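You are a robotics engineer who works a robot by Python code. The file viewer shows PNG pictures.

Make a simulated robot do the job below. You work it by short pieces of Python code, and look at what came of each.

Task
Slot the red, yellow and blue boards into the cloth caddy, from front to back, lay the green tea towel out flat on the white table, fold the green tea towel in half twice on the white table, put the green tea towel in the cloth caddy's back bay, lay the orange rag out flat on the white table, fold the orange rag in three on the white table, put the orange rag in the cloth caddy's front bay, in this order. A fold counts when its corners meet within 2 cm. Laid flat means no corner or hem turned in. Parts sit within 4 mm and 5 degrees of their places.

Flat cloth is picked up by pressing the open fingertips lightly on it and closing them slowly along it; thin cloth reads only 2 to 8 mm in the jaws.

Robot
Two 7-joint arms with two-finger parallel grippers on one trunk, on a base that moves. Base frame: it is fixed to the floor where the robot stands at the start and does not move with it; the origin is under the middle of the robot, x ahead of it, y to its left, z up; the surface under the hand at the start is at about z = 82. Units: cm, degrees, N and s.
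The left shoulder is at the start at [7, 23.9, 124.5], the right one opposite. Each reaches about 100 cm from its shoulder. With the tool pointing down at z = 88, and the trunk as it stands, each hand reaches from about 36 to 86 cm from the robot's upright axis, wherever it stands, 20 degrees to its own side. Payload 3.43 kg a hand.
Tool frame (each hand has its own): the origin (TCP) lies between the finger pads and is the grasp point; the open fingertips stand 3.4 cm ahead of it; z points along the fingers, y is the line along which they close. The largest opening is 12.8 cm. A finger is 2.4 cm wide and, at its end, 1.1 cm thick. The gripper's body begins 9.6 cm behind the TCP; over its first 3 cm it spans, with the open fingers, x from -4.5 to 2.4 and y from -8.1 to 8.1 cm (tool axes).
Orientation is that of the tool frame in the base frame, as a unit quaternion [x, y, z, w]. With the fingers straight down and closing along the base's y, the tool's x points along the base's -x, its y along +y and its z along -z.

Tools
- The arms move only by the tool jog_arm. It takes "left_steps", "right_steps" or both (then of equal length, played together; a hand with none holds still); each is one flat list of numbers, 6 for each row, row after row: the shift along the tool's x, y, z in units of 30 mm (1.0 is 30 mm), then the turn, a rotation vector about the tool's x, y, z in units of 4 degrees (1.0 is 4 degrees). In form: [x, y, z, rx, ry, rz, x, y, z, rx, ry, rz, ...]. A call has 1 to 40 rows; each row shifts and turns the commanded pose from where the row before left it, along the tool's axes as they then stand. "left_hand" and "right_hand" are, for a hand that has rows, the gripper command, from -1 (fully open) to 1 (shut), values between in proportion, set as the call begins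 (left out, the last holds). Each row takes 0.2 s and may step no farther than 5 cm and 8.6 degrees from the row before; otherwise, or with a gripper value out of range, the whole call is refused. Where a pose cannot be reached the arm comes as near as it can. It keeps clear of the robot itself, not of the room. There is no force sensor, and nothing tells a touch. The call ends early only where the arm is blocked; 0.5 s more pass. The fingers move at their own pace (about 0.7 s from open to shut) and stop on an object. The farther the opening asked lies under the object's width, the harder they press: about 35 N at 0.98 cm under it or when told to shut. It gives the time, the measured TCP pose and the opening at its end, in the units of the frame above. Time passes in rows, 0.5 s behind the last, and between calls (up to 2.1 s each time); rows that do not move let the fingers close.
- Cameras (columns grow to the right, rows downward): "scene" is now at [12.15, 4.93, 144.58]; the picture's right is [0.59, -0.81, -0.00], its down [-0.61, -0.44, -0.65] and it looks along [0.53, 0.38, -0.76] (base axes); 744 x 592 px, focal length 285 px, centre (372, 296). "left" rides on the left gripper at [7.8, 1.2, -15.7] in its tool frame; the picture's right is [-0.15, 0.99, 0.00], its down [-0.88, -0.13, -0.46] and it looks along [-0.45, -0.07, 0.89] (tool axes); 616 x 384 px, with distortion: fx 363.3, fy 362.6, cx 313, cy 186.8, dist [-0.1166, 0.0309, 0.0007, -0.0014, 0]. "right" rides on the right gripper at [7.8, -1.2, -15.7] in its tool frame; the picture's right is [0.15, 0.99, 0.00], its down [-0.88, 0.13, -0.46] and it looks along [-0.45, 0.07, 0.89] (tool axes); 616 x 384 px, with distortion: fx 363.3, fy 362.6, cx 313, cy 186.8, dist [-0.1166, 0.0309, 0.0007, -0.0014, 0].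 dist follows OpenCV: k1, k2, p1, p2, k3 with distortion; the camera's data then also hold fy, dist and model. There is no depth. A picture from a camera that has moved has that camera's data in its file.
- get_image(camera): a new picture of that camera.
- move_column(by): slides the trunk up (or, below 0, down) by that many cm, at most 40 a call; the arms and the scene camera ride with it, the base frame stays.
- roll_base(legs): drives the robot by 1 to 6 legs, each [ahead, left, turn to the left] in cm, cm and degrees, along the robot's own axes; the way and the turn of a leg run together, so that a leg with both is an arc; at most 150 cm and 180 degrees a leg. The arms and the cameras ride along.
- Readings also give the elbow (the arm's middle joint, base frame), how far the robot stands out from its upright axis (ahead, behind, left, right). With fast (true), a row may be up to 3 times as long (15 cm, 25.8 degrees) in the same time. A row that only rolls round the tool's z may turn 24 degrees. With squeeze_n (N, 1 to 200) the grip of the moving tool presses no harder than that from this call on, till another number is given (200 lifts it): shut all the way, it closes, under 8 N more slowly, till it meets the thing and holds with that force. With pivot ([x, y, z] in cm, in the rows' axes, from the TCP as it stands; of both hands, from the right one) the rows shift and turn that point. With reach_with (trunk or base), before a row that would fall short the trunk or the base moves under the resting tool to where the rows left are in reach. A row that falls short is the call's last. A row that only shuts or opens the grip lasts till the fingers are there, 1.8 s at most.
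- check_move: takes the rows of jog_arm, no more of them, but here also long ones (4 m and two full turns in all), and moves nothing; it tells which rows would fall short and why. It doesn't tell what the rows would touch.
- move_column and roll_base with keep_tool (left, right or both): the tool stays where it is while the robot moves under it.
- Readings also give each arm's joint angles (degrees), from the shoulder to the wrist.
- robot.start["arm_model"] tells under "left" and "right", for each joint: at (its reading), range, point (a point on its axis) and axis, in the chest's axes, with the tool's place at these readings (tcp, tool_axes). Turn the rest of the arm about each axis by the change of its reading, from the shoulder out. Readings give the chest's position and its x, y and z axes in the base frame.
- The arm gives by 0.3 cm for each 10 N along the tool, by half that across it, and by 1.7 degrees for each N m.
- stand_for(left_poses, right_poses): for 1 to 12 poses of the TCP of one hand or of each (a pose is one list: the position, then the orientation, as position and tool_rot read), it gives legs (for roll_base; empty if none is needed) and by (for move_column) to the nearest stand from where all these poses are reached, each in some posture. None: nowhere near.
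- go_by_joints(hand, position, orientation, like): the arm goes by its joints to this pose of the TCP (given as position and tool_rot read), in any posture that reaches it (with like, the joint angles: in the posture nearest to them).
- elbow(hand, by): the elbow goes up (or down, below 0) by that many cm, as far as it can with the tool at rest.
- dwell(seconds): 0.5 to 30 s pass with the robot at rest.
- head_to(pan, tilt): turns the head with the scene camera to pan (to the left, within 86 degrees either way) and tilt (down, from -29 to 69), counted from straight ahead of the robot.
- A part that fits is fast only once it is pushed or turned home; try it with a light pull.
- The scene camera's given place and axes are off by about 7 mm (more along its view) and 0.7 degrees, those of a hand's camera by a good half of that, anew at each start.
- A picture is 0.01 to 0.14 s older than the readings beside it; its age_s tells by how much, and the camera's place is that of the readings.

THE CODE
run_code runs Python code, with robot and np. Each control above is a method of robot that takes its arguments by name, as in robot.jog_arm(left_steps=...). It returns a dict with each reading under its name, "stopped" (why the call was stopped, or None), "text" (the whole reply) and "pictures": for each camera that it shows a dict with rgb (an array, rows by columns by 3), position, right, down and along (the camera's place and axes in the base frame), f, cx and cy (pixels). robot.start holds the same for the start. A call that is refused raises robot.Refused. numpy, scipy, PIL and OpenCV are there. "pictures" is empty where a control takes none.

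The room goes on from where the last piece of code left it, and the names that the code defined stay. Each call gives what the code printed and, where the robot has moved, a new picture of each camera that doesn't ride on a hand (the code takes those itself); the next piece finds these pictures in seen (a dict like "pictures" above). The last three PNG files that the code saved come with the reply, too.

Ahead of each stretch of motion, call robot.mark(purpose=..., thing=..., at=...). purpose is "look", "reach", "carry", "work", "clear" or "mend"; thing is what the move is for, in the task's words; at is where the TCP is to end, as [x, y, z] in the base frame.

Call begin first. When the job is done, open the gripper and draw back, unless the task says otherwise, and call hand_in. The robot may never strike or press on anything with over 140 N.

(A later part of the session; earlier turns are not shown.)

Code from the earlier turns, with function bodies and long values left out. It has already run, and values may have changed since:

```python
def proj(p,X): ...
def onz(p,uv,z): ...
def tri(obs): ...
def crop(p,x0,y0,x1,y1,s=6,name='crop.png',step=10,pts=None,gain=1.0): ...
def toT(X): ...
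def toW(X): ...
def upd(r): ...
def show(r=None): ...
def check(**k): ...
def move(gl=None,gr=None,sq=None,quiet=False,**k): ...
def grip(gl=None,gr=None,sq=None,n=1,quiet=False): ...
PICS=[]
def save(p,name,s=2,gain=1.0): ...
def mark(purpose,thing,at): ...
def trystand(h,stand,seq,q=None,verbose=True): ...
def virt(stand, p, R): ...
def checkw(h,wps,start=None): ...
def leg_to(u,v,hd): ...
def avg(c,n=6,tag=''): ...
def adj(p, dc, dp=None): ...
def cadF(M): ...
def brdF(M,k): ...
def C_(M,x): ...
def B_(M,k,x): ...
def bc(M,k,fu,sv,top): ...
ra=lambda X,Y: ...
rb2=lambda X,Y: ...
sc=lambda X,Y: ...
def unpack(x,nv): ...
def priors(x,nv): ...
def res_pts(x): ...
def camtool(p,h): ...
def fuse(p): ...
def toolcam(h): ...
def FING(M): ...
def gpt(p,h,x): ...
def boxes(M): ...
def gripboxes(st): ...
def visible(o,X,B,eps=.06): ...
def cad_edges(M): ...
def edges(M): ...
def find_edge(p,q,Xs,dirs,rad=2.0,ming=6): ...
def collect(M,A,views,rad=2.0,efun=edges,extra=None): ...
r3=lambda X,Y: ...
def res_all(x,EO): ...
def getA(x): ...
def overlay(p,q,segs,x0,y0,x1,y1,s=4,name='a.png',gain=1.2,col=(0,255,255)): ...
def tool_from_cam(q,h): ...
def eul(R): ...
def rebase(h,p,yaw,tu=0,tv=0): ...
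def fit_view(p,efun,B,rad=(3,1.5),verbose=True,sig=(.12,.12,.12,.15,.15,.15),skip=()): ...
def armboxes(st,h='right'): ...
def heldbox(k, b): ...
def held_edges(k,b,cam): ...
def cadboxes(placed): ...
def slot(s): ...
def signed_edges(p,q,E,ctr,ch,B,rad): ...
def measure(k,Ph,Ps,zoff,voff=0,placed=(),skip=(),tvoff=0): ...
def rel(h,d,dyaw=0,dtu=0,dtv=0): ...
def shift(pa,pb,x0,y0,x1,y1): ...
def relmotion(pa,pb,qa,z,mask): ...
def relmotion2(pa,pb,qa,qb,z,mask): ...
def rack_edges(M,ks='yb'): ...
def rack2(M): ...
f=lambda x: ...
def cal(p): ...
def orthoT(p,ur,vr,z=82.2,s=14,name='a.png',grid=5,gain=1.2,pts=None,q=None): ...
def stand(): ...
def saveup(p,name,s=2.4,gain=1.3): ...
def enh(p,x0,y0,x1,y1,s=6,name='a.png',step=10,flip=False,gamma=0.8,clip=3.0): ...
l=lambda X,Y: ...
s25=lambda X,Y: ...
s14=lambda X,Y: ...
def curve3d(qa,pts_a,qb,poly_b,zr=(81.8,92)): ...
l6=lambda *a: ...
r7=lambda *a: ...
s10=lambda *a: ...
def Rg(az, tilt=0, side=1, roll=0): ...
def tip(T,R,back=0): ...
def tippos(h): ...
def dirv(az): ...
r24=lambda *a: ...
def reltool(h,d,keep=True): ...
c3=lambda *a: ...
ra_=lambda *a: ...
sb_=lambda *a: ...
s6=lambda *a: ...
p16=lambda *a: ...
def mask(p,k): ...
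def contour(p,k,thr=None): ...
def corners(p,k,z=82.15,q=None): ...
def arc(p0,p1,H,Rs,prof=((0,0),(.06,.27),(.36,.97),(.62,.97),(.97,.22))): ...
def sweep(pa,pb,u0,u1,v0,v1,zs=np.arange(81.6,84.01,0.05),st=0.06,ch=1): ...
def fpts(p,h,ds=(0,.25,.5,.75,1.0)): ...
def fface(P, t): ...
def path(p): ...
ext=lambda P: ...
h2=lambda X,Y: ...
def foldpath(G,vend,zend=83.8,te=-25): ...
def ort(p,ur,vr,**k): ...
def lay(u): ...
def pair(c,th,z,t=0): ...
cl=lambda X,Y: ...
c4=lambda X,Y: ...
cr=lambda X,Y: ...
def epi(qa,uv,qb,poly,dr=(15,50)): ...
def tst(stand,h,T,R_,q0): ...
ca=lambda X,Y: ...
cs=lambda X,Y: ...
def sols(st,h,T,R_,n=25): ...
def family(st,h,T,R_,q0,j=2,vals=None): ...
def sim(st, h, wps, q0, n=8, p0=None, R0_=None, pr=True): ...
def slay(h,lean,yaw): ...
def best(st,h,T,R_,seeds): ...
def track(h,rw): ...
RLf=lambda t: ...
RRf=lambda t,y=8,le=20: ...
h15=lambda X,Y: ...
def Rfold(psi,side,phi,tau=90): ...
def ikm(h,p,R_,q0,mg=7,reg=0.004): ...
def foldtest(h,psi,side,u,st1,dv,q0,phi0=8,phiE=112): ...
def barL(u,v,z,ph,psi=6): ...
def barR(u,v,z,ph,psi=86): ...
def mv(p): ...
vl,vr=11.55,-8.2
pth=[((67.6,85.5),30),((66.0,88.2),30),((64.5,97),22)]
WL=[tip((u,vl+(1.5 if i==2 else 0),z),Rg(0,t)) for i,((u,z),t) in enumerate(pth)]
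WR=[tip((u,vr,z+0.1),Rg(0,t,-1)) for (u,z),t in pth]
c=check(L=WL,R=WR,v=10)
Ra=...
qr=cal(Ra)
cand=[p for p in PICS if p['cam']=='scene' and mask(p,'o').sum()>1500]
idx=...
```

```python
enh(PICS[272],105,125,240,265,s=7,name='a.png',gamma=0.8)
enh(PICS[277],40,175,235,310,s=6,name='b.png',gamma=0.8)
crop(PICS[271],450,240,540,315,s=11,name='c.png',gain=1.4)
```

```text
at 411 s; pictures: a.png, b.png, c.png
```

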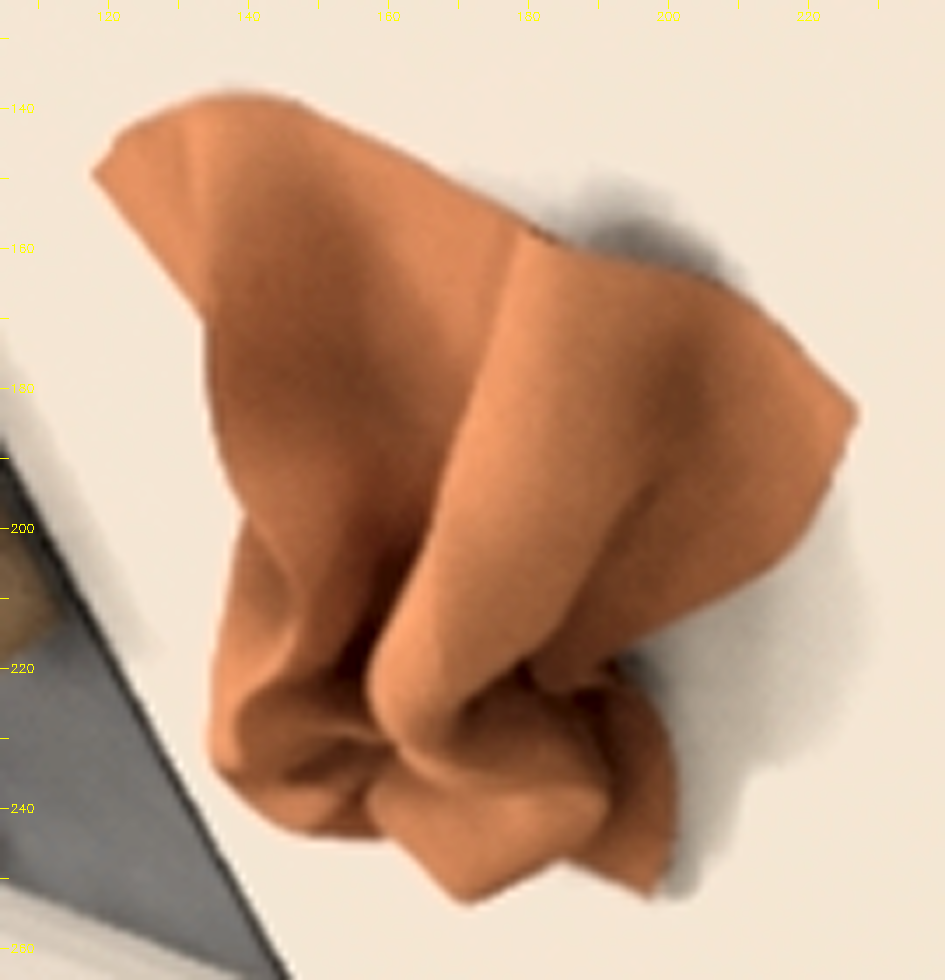

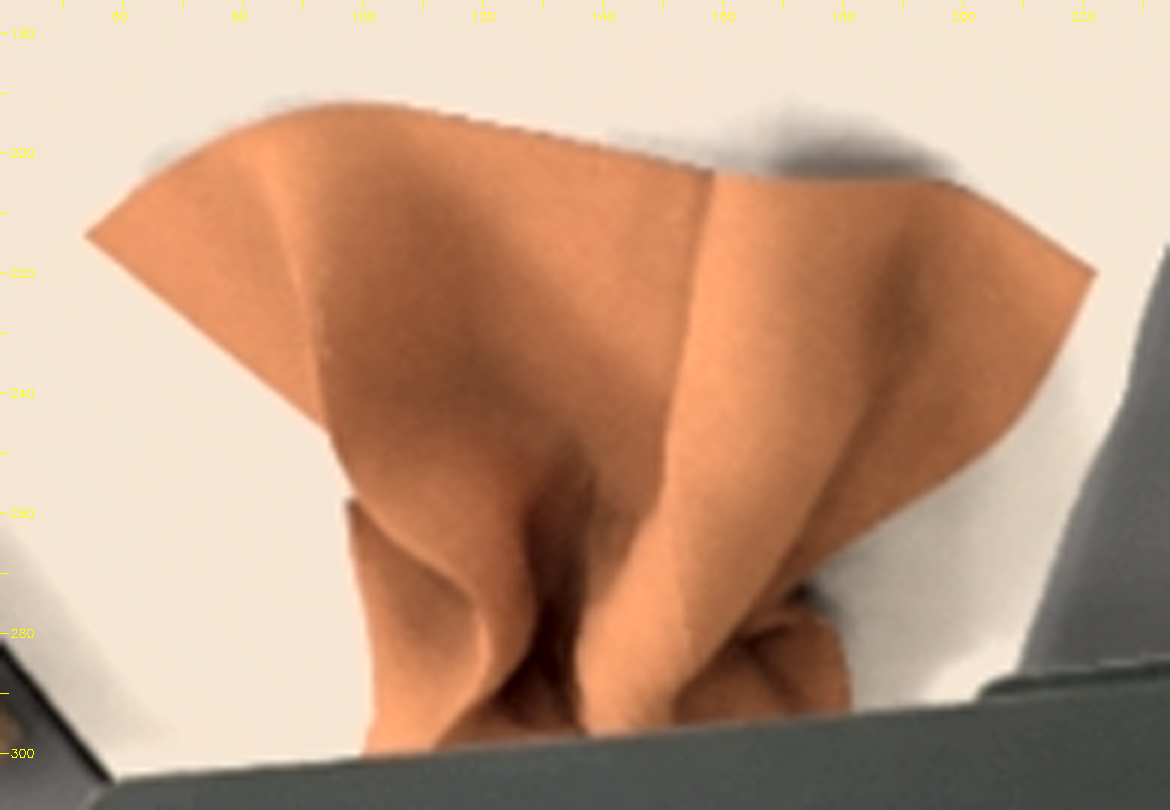

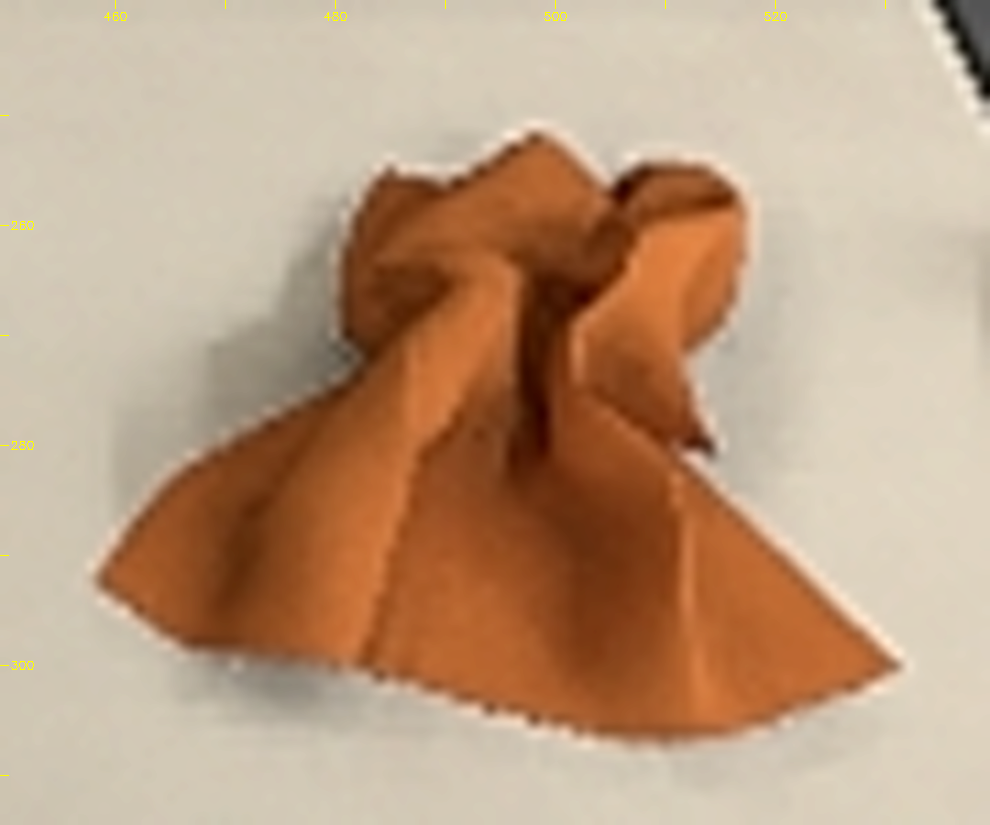

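```python
qa,qb,qc,qd=cal(PICS[272]),cal(PICS[277]),cal(PICS[271]),cal(PICS[315])
for nm,obs in (('rR',[(qa,(117.3,149.3)),(qb,(54,213.5)),(qc,(531.7,300))]),('rL',[(qa,(227.2,183.3)),(qb,(222.3,219.6)),(qc,(458.2,292.2))])):
    X,e=tri(obs); print(nm,toT(X).round(2),e)
crop(PICS[315],195,232,295,305,s=10,name='a.png',gain=1.3)
side_L=[(458.2,292.2),(462,286.5),(466,282.5),(472,279),(480,275)]
for uv in ((215,232),(208,245),(195,256),(180,266)): print('L side',epi(qb,uv,qc,side_L,dr=(30,70)))
near=[(458.2,292.2),(466,298),(475,299),(483,300),(495,304),(505,307),(513,307),(522,304),(531.7,300)]
for uv in ((208,210),(196,204.5),(180,204.5),(158,202.5),(130,196),(100,191.5),(82,194.5),(65,204)): print('near',uv,epi(qb,uv,qc,near,dr=(30,70)))
print('R side',[toT(x).round(1) for x in onz(qb,[(70,226),(93,245)],82.2)])
orthoT(PICS[277],(62,95),(28,60),z=82.2,s=28,name='b.png')
```

```text
rR [71.04 33.26 81.8 ] [0.09, 0.14, 0.13]
rL [73.93 55.26 81.96] [0.01, 0.06, 0.06]
L side [74.19 54.81 83.71  0.06]
L side [77.75 52.22 81.83  0.02]
L side [80.71 48.98 80.51  0.01]
L side [82.95 45.74 79.98  0.11]
near (208, 210) [74.61 52.31 78.78  0.01]
near (196, 204.5) [69.46 54.5  84.77  0.52]
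near (180, 204.5) [66.58 55.27 88.7   0.01]
near (158, 202.5) [79.98 38.37 68.03  0.02]
near (130, 196) [76.86 35.65 70.12  0.01]
near (100, 191.5) [66.22 45.14 85.57  0.01]
near (82, 194.5) [68.25 39.69 82.44  0.05]
near (65, 204) [69.23 36.79 82.58  0.05]
R side [array([72.8, 35.1, 82.2]), array([76.2, 36.7, 82.2])]
at 411 s; pictures: a.png, b.png
```

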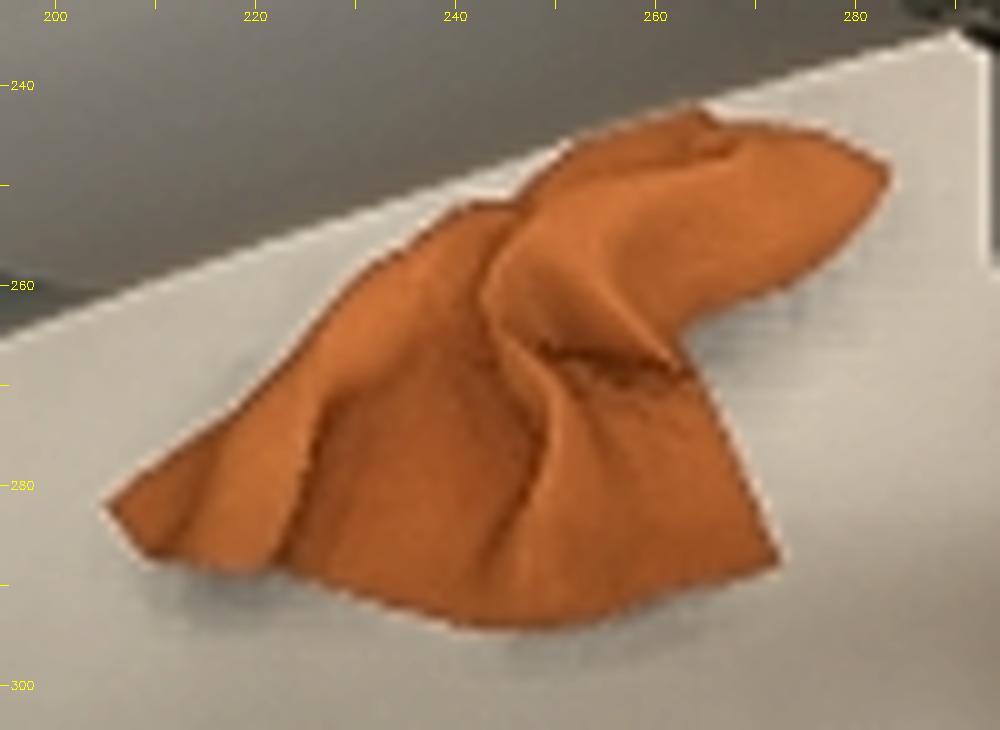

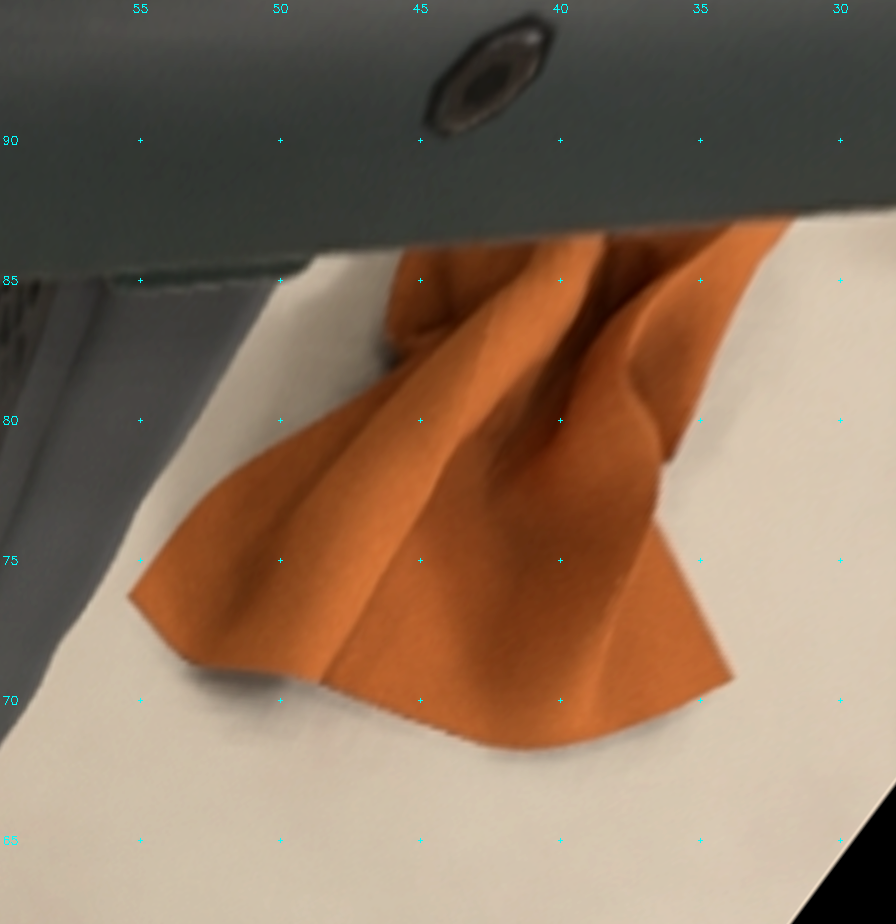

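```python
mark('reach','corners of the orange rag',(75.8,51.9,86))
upd(robot.roll_base(legs=[leg_to(2.0,44.5,0.0)])); show()
S=avg('scene',2)
GL=Rg(-27); GR=Rg(22,0,-1)
WL=[tip((75.6,52.0,89),GL)]; WR=[tip((73.4,36.7,89),GR)]
c=check(L=WL+[tip((75.6,52.0,82),GL)],R=WR+[tip((73.4,36.7,82),GR)],v=16)
if 'short' not in c['text']:
    move(L=WL,R=WR,gl=5.3,gr=5.3,v=16)
    L=avg('left',3); R=avg('right',3); S2=avg('scene',2)
    save(L,'l.png',2,1.1); save(R,'r.png',2,1.1); crop(S,300,220,450,320,s=7,name='s.png',gain=1.3)
```

```text
left T [64.15 53.21 99.6 ] yaw,tu,tv [-88.76   0.23 -21.27] grip 2.98 q [61.5, 26.7, -67.4, 111.5, 47.5, -100.8, -17.3] elb [ 44.67  84.44 113.45]
right T [64.51 31.97 99.92] yaw,tu,tv [ 91.46   0.4  -21.77] grip 3.05 q [62.1, 30.0, -67.6, 112.6, 48.8, -98.6, -20.8] elb [ 43.82   0.71 114.19]
t 414.2 base T [ 2.05 43.69] 0.0 chest [  2.68  43.65 131.08] stopped None
10 rows: every row is in reach
left T [75.45 51.8  92.34] yaw,tu,tv [-116.95   -0.21    0.15] grip 5.37 q [68.6, 12.4, -71.2, 61.7, 65.1, -91.4, -71.5] elb [ 49.12  73.93 116.78]
right T [73.27 36.51 92.31] yaw,tu,tv [111.89   0.25  -0.05] grip 5.35 q [67.5, 13.8, -71.3, 68.0, 64.8, -92.9, -62.1] elb [ 48.6   12.5  116.14]
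t 416.2 base T [ 2.06 43.68] 0.0 chest [  2.77  43.71 131.06] stopped None
at 416 s; pictures: scene, l.png, r.png, s.png
```

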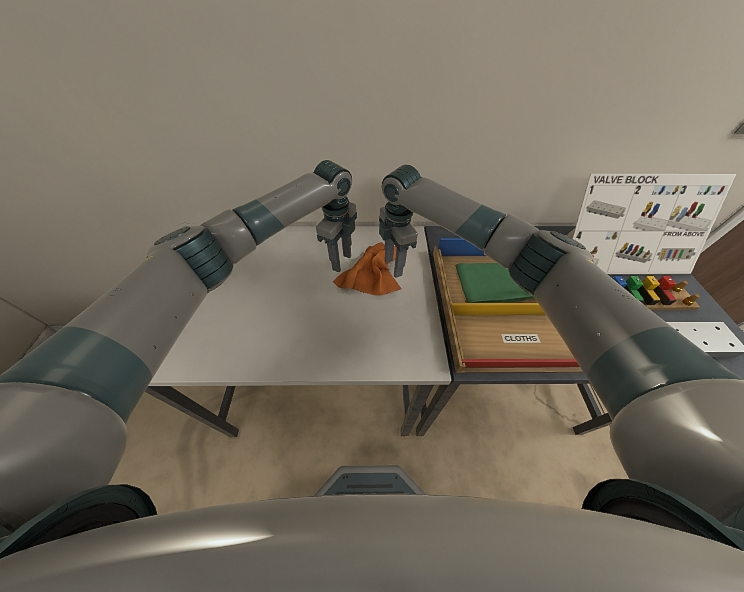

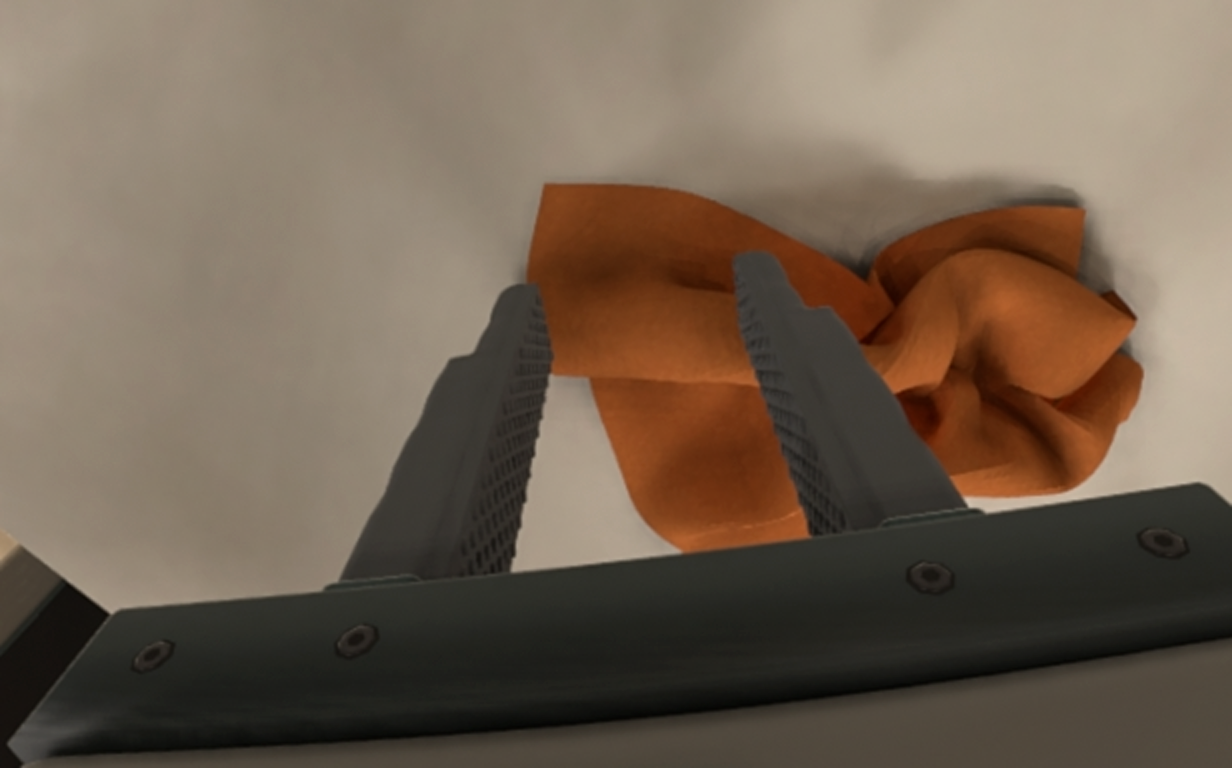

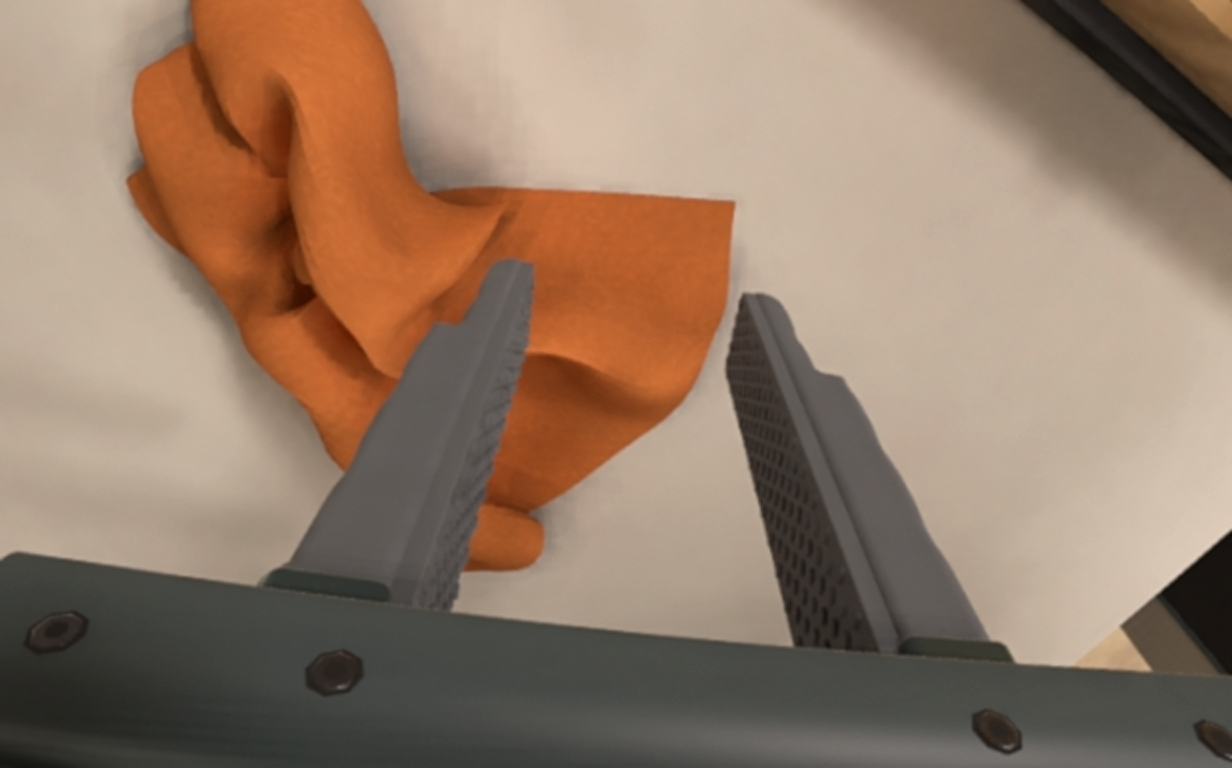

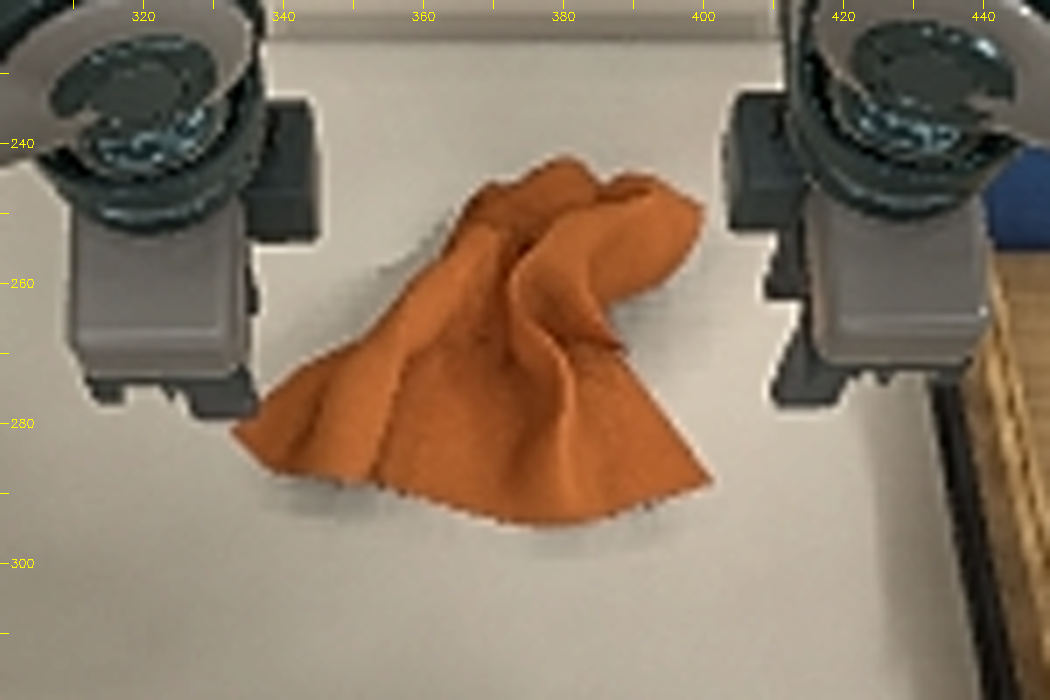

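```python
from PIL import Image,ImageDraw
def foot(p,c,az,op=5.3,name='a.png',z=82.15,box=(200,60,480,260),s=4):
    q=cal(p); im=Image.fromarray(p['rgb']).crop(box).resize(((box[2]-box[0])*s,(box[3]-box[1])*s),Image.BICUBIC); d=ImageDraw.Draw(im)
    e=np.array([np.cos(np.radians(az)),np.sin(np.radians(az))]); n=np.array([-e[1],e[0]])
    for sg in (-1,1):
        P=[np.r_[np.array(c)+e*sg*a_+n*b_,z] for a_,b_ in ((op/2,-1.2),(op/2,1.2),(op/2+1.1,1.2),(op/2+1.1,-1.2),(op/2,-1.2))]
        uv=proj(q,np.array([toW(x) for x in P])); d.line([((x-box[0]+.5)*s,(y-box[1]+.5)*s) for x,y in uv],fill=(0,255,255),width=2)
    im.save(name)
ql,qr=cal(L),cal(R)
print([toT(x).round(2) for x in onz(ql,[h2(545,183),h2(660,187),h2(528,272),h2(740,213)],82.15)])
print([toT(x).round(2) for x in onz(qr,[h2(735,202),h2(520,189),h2(727,300)],82.15)])
cL,cR=(75.9,52.2),(73.4,36.6)
foot(L,cL,-32,name='a.png'); foot(R,cR,24,name='b.png')
```

```text
[array([73.94, 55.33, 82.15]), array([77.17, 52.85, 82.15]), array([71.36, 53.07, 82.15]), array([79.  , 50.4 , 82.15])]
[array([70.93, 33.56, 82.15]), array([77.53, 36.89, 82.15]), array([69.15, 36.74, 82.15])]
at 416 s; pictures: a.png, b.png
```

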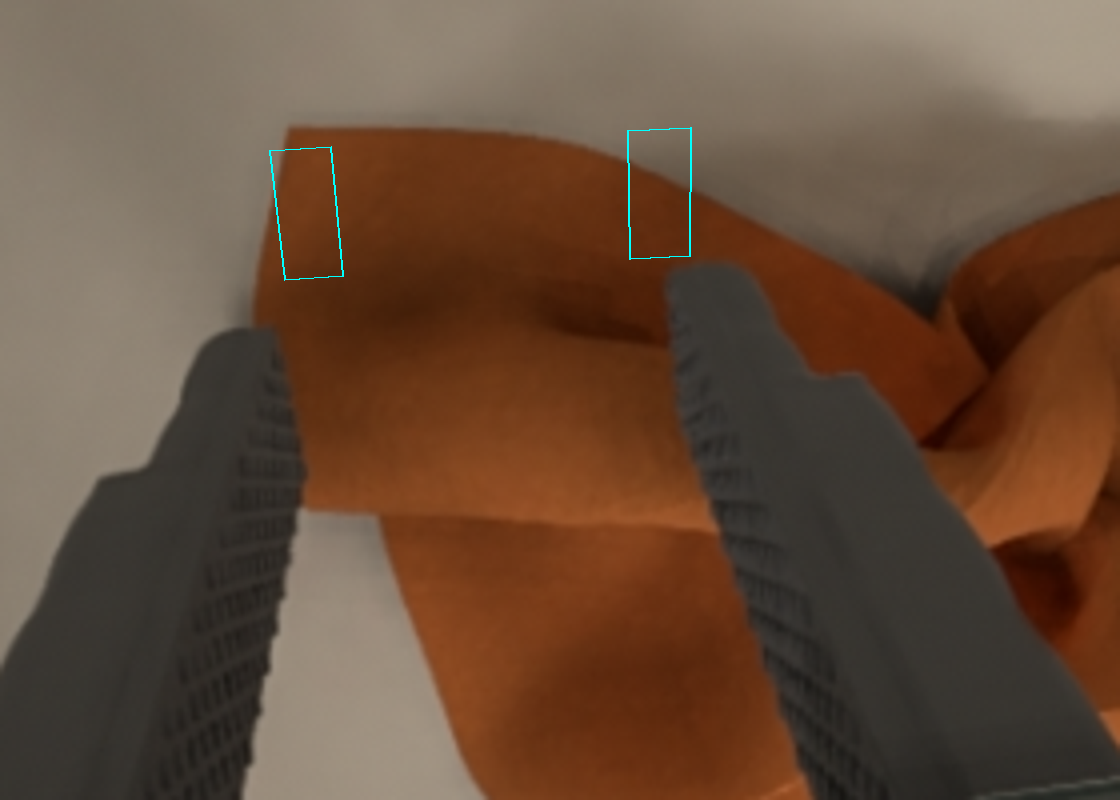

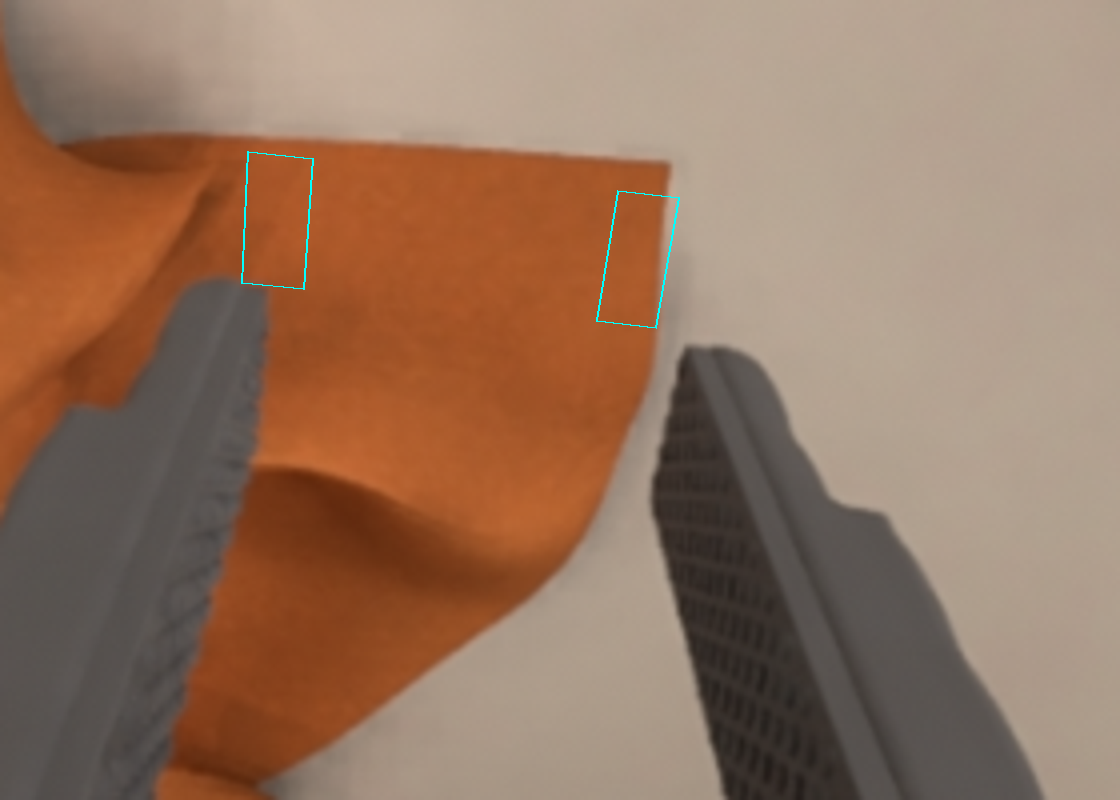

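```python
cL,cR=(75.65,51.85),(73.55,36.65); GL=Rg(-39); GR=Rg(23,0,-1)
WL=[tip((*cL,84),GL),tip((*cL,82.05),GL)]; WR=[tip((*cR,84),GR),tip((*cR,82.1),GR)]
c=check(L=WL,R=WR,v=9)
if 'short' not in c['text']:
    move(L=WL,R=WR,v=9,acc=14)
    print(tippos('left'),tippos('right'))
    L=avg('left',2); R=avg('right',2)
    crop(L,200,60,480,260,s=3,name='l.png',gain=1.6); crop(R,200,60,480,260,s=3,name='r.png',gain=1.3)
```

```text
5 rows: every row is in reach
left T [75.84 52.15 85.49] yaw,tu,tv [-129.44    0.08   -0.21] grip 5.37 q [65.3, 9.9, -73.5, 53.4, 63.3, -84.3, -88.2] elb [ 48.37  71.9  114.2 ]
right T [73.7  36.67 85.52] yaw,tu,tv [112.81  -0.25   0.05] grip 5.35 q [63.7, 10.8, -72.9, 59.7, 61.7, -86.6, -67.0] elb [ 47.76  14.87 113.18]
t 418.1 base T [ 2.06 43.68] -0.1 chest [  2.74  43.7  131.07] stopped None
[75.85 52.15 82.14] [73.7  36.65 82.17]
at 418 s; pictures: scene, l.png, r.png
```

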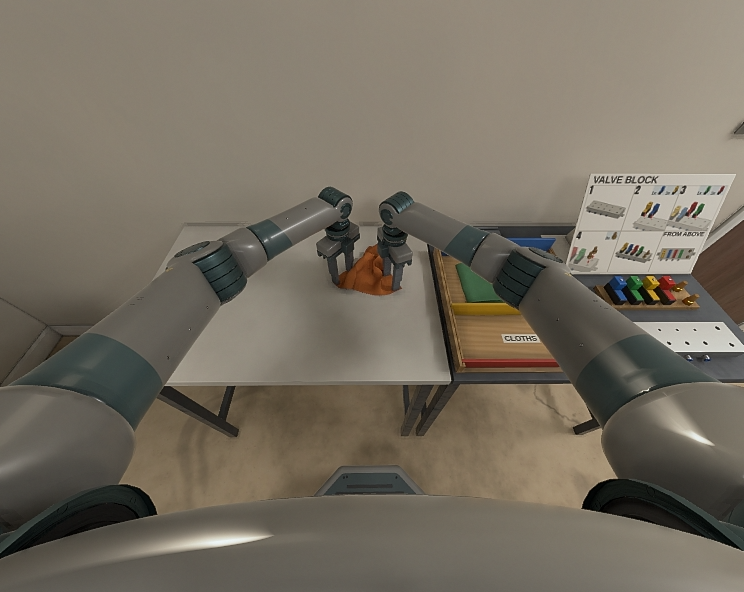

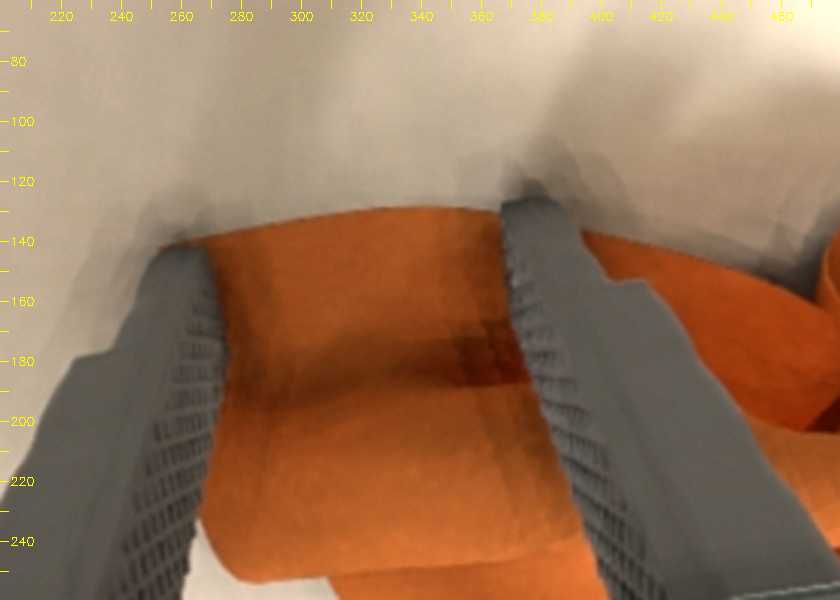

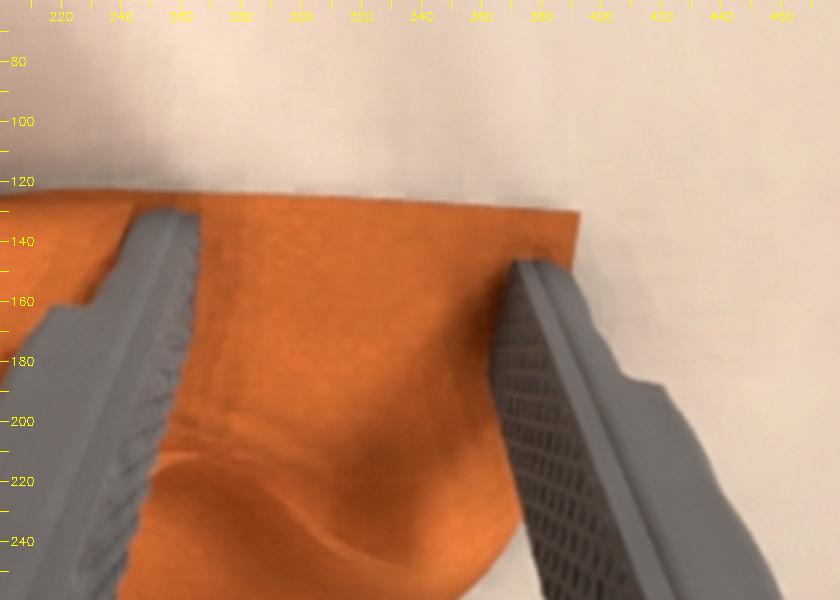

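```python
grip(gl=0,gr=0,sq=6); grip(gl=0,gr=0,sq=200)
L=avg('left',2); R=avg('right',2)
crop(L,200,60,480,260,s=3,name='l.png',gain=1.6); crop(R,200,60,480,260,s=3,name='r.png',gain=1.3)
```

```text
left T [75.89 52.16 85.51] yaw,tu,tv [-129.29   -0.07   -0.15] grip 0.22 q [65.2, 9.9, -73.4, 53.5, 63.0, -84.3, -88.0] elb [ 48.37  71.9  114.2 ]
right T [73.69 36.71 85.52] yaw,tu,tv [112.91  -0.11   0.23] grip 0.21 q [63.7, 10.7, -72.7, 59.5, 61.8, -86.7, -67.1] elb [ 47.7   15.01 113.17]
t 421.8 base T [ 2.06 43.68] -0.1 chest [  2.73  43.7  131.06] stopped None
left T [75.89 52.17 85.51] yaw,tu,tv [-129.29   -0.13   -0.3 ] grip 0.22 q [65.2, 10.0, -73.4, 53.6, 63.1, -84.3, -88.0] elb [ 48.37  71.9  114.2 ]
right T [73.69 36.7  85.52] yaw,tu,tv [112.91  -0.11   0.23] grip 0.21 q [63.7, 10.7, -72.7, 59.5, 61.8, -86.7, -67.1] elb [ 47.7   15.01 113.17]
t 422.2 base T [ 2.06 43.68] -0.1 chest [  2.74  43.69 131.06] stopped None
at 422 s; pictures: scene, l.png, r.png
```

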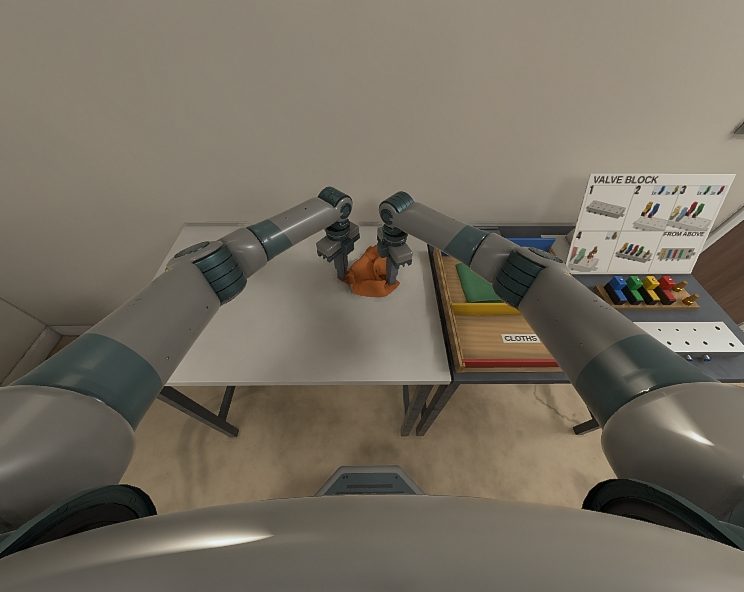

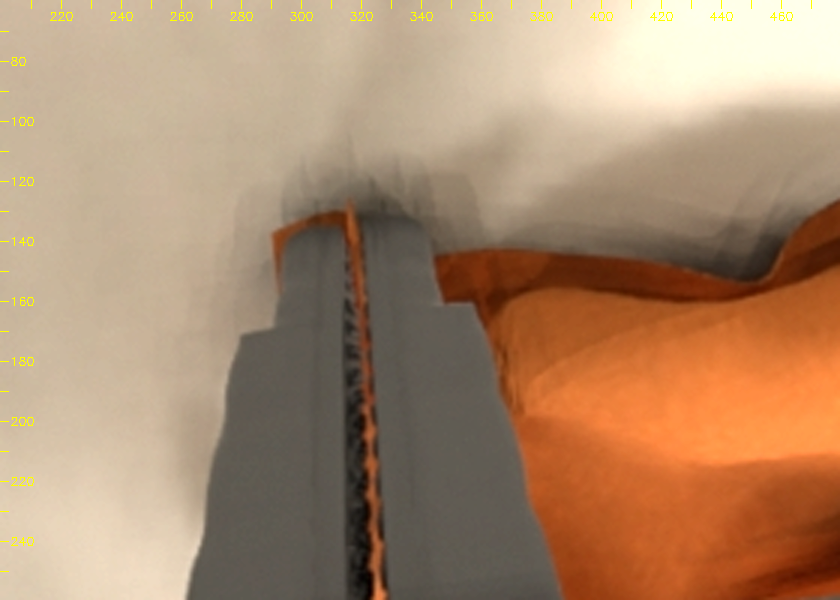

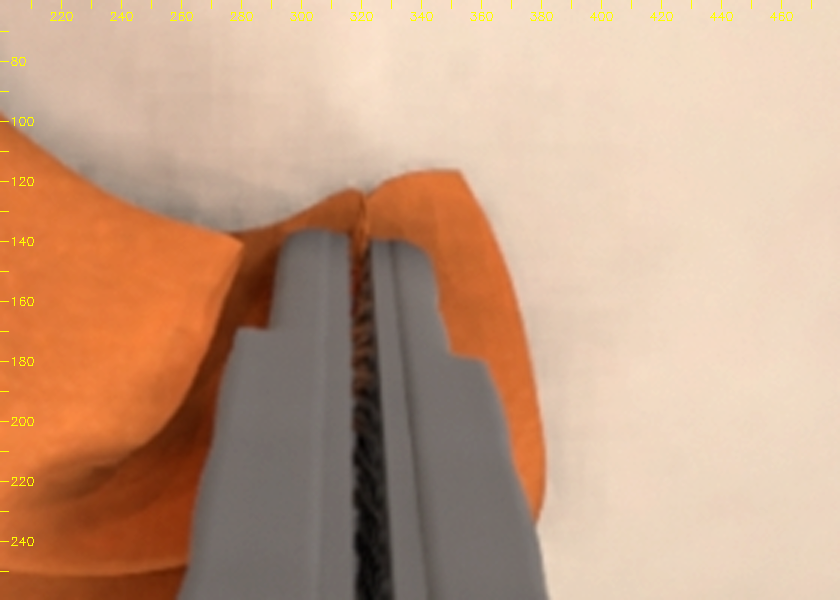

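```python
mark('work','orange rag',(70,56,117))
WL=[tip((75.5,52.6,88),Rg(-28)),tip((73,54.6,101),Rg(-8,8)),tip((71,55.3,114),Rg(0,15))]
WR=[tip((73.7,36.3,88),Rg(16,0,-1)),tip((72.7,35.2,101),Rg(4,8,-1)),tip((71,34.7,114),Rg(0,15,-1))]
c=check(L=WL,R=WR,v=16)
if 'short' not in c['text']:
    move(L=WL,R=WR,v=16,acc=25)
    L=avg('left',2); R=avg('right',2); S=avg('scene',2)
    save(L,'l.png',1.5,1.3); save(R,'r.png',1.5,1.2); crop(S,300,170,450,300,s=7,name='s.png',gain=1.3)
```

```text
13 rows: every row is in reach
left T [ 70.15  55.03 117.17] yaw,tu,tv [-89.78   0.41 -14.7 ] grip 0.22 q [86.9, 26.0, -71.2, 95.7, 74.6, -102.1, -24.6] elb [ 48.64  83.84 130.12]
right T [ 70.1   34.77 117.42] yaw,tu,tv [ 90.25  -0.36 -15.21] grip 0.21 q [87.5, 23.5, -71.8, 95.0, 74.2, -102.1, -23.1] elb [ 49.61   5.74 130.24]
t 425.4 base T [ 2.06 43.68] 0.0 chest [  2.78  43.62 131.27] stopped None
at 427 s; pictures: scene, l.png, r.png, s.png
```

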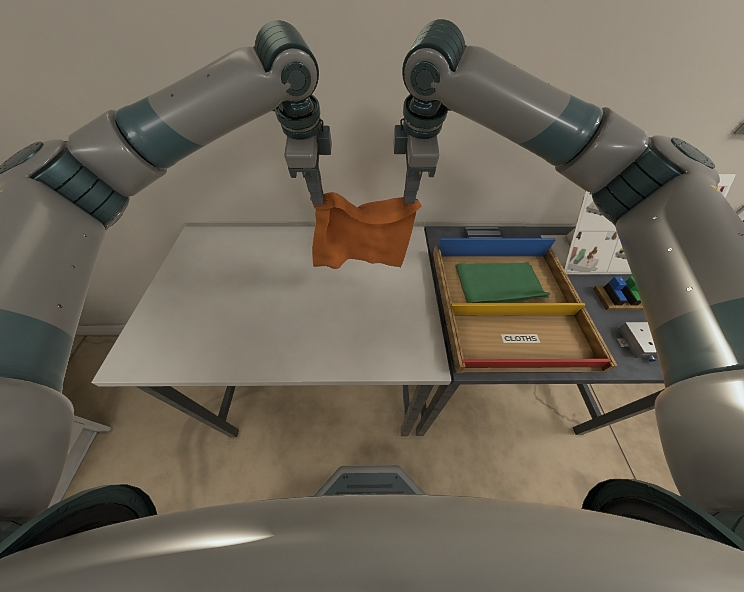

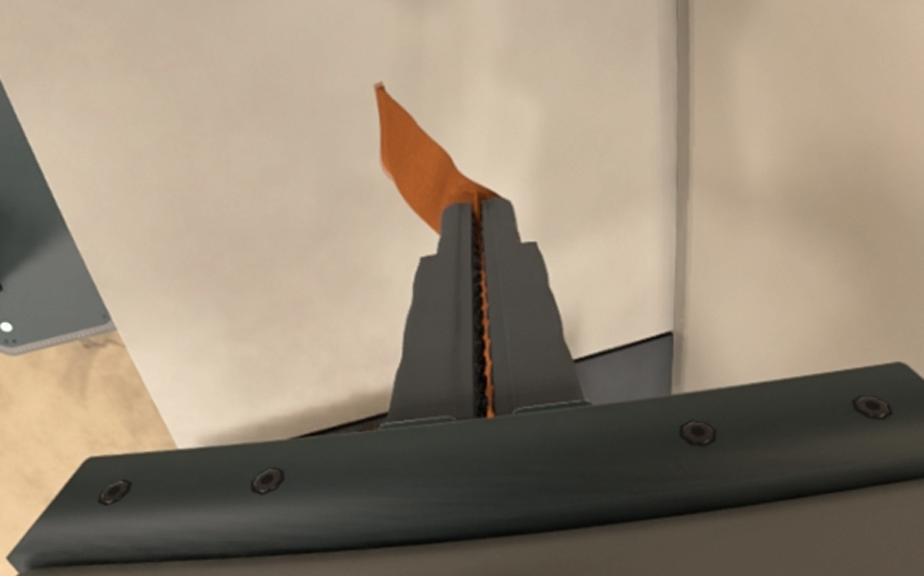

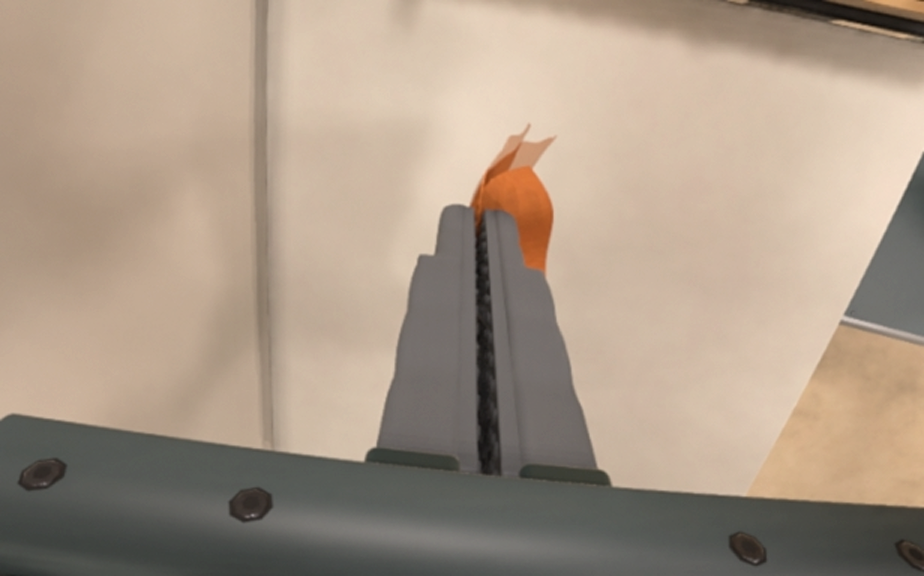

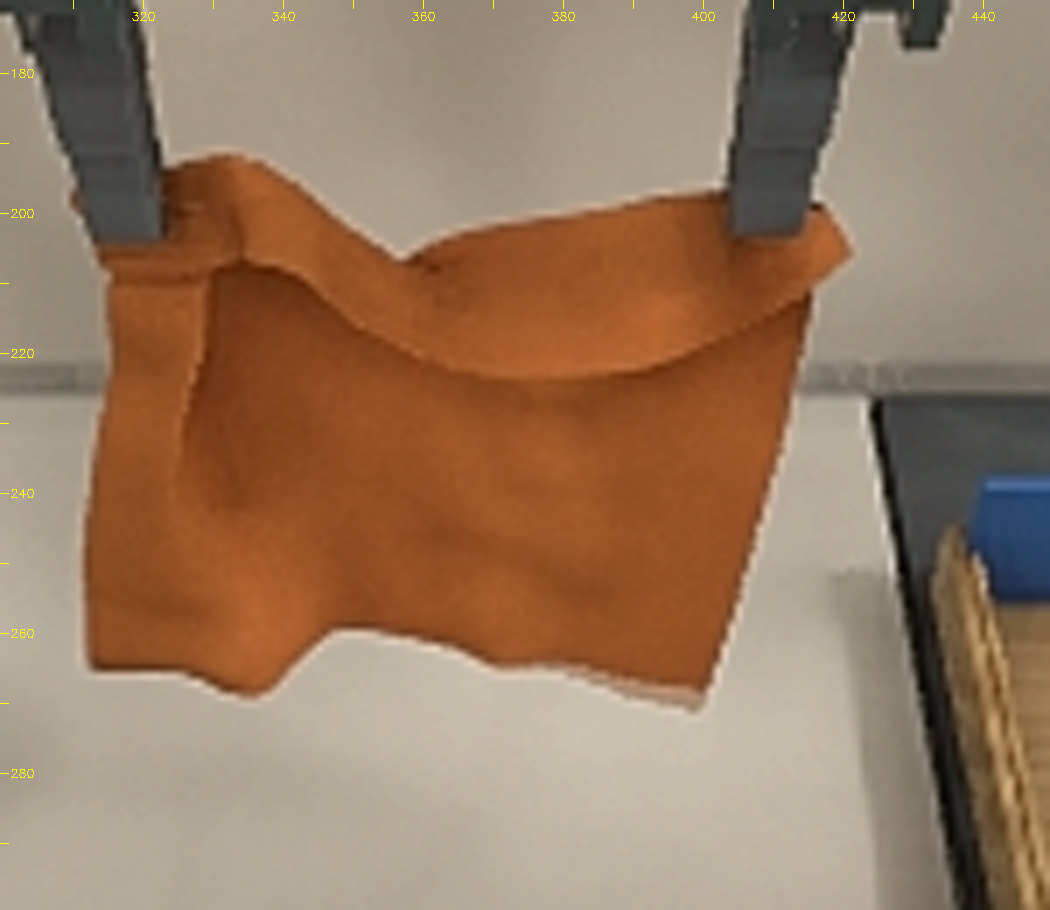

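```python
ql,qr,qs=cal(L),cal(R),cal(S)
X,e=tri([(ql,h15(378,85)),(qs,(312.5,265.3))]); print(toT(X).round(2),e,tippos('left'),np.linalg.norm(toT(X)-tippos('left')))
X,e=tri([(qr,h15(542,130)),(qs,(399.7,270))]); print(toT(X).round(2),e,tippos('right'),np.linalg.norm(toT(X)-tippos('right')))
```

```text
[70.13 59.11 93.54] [0.12, 0.12] [ 71.    55.05 113.93] 20.813490873445737
[71.89 34.74 89.7 ] [0.27, 0.27] [ 70.98  34.74 114.19] 24.504017716835477
at 427 s; pictures: none, as the robot has not moved
```

```python
vl,vr=56.6,33.6
WL=[tip((72.5,vl,107.5),Rg(0,5))]; WR=[tip((72.5,vr,107.5),Rg(0,5,-1))]
move(L=WL,R=WR,v=6,acc=10)
L=avg('left',1); R=avg('right',1); S=avg('scene',1)
save(L,'l.png',1.5,1.3); save(R,'r.png',1.5,1.2); crop(S,300,180,450,310,s=7,name='s.png',gain=1.3); print(tippos('left'),tippos('right'))
```

```text
left T [ 72.18  56.59 110.65] yaw,tu,tv [-90.28   0.03  -5.21] grip 0.22 q [82.6, 24.7, -72.3, 84.4, 77.1, -100.7, -33.5] elb [ 49.21  82.62 127.22]
right T [ 72.13  33.63 110.6 ] yaw,tu,tv [89.72  0.08 -4.73] grip 0.21 q [82.8, 21.5, -72.7, 82.8, 77.0, -100.8, -31.4] elb [ 50.16   6.98 126.96]
t 430.0 base T [ 2.06 43.68] 0.0 chest [  2.81  43.62 131.27] stopped None
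[ 72.48  56.59 107.31] [ 72.4   33.63 107.26]
at 430 s; pictures: scene, l.png, r.png, s.png
```

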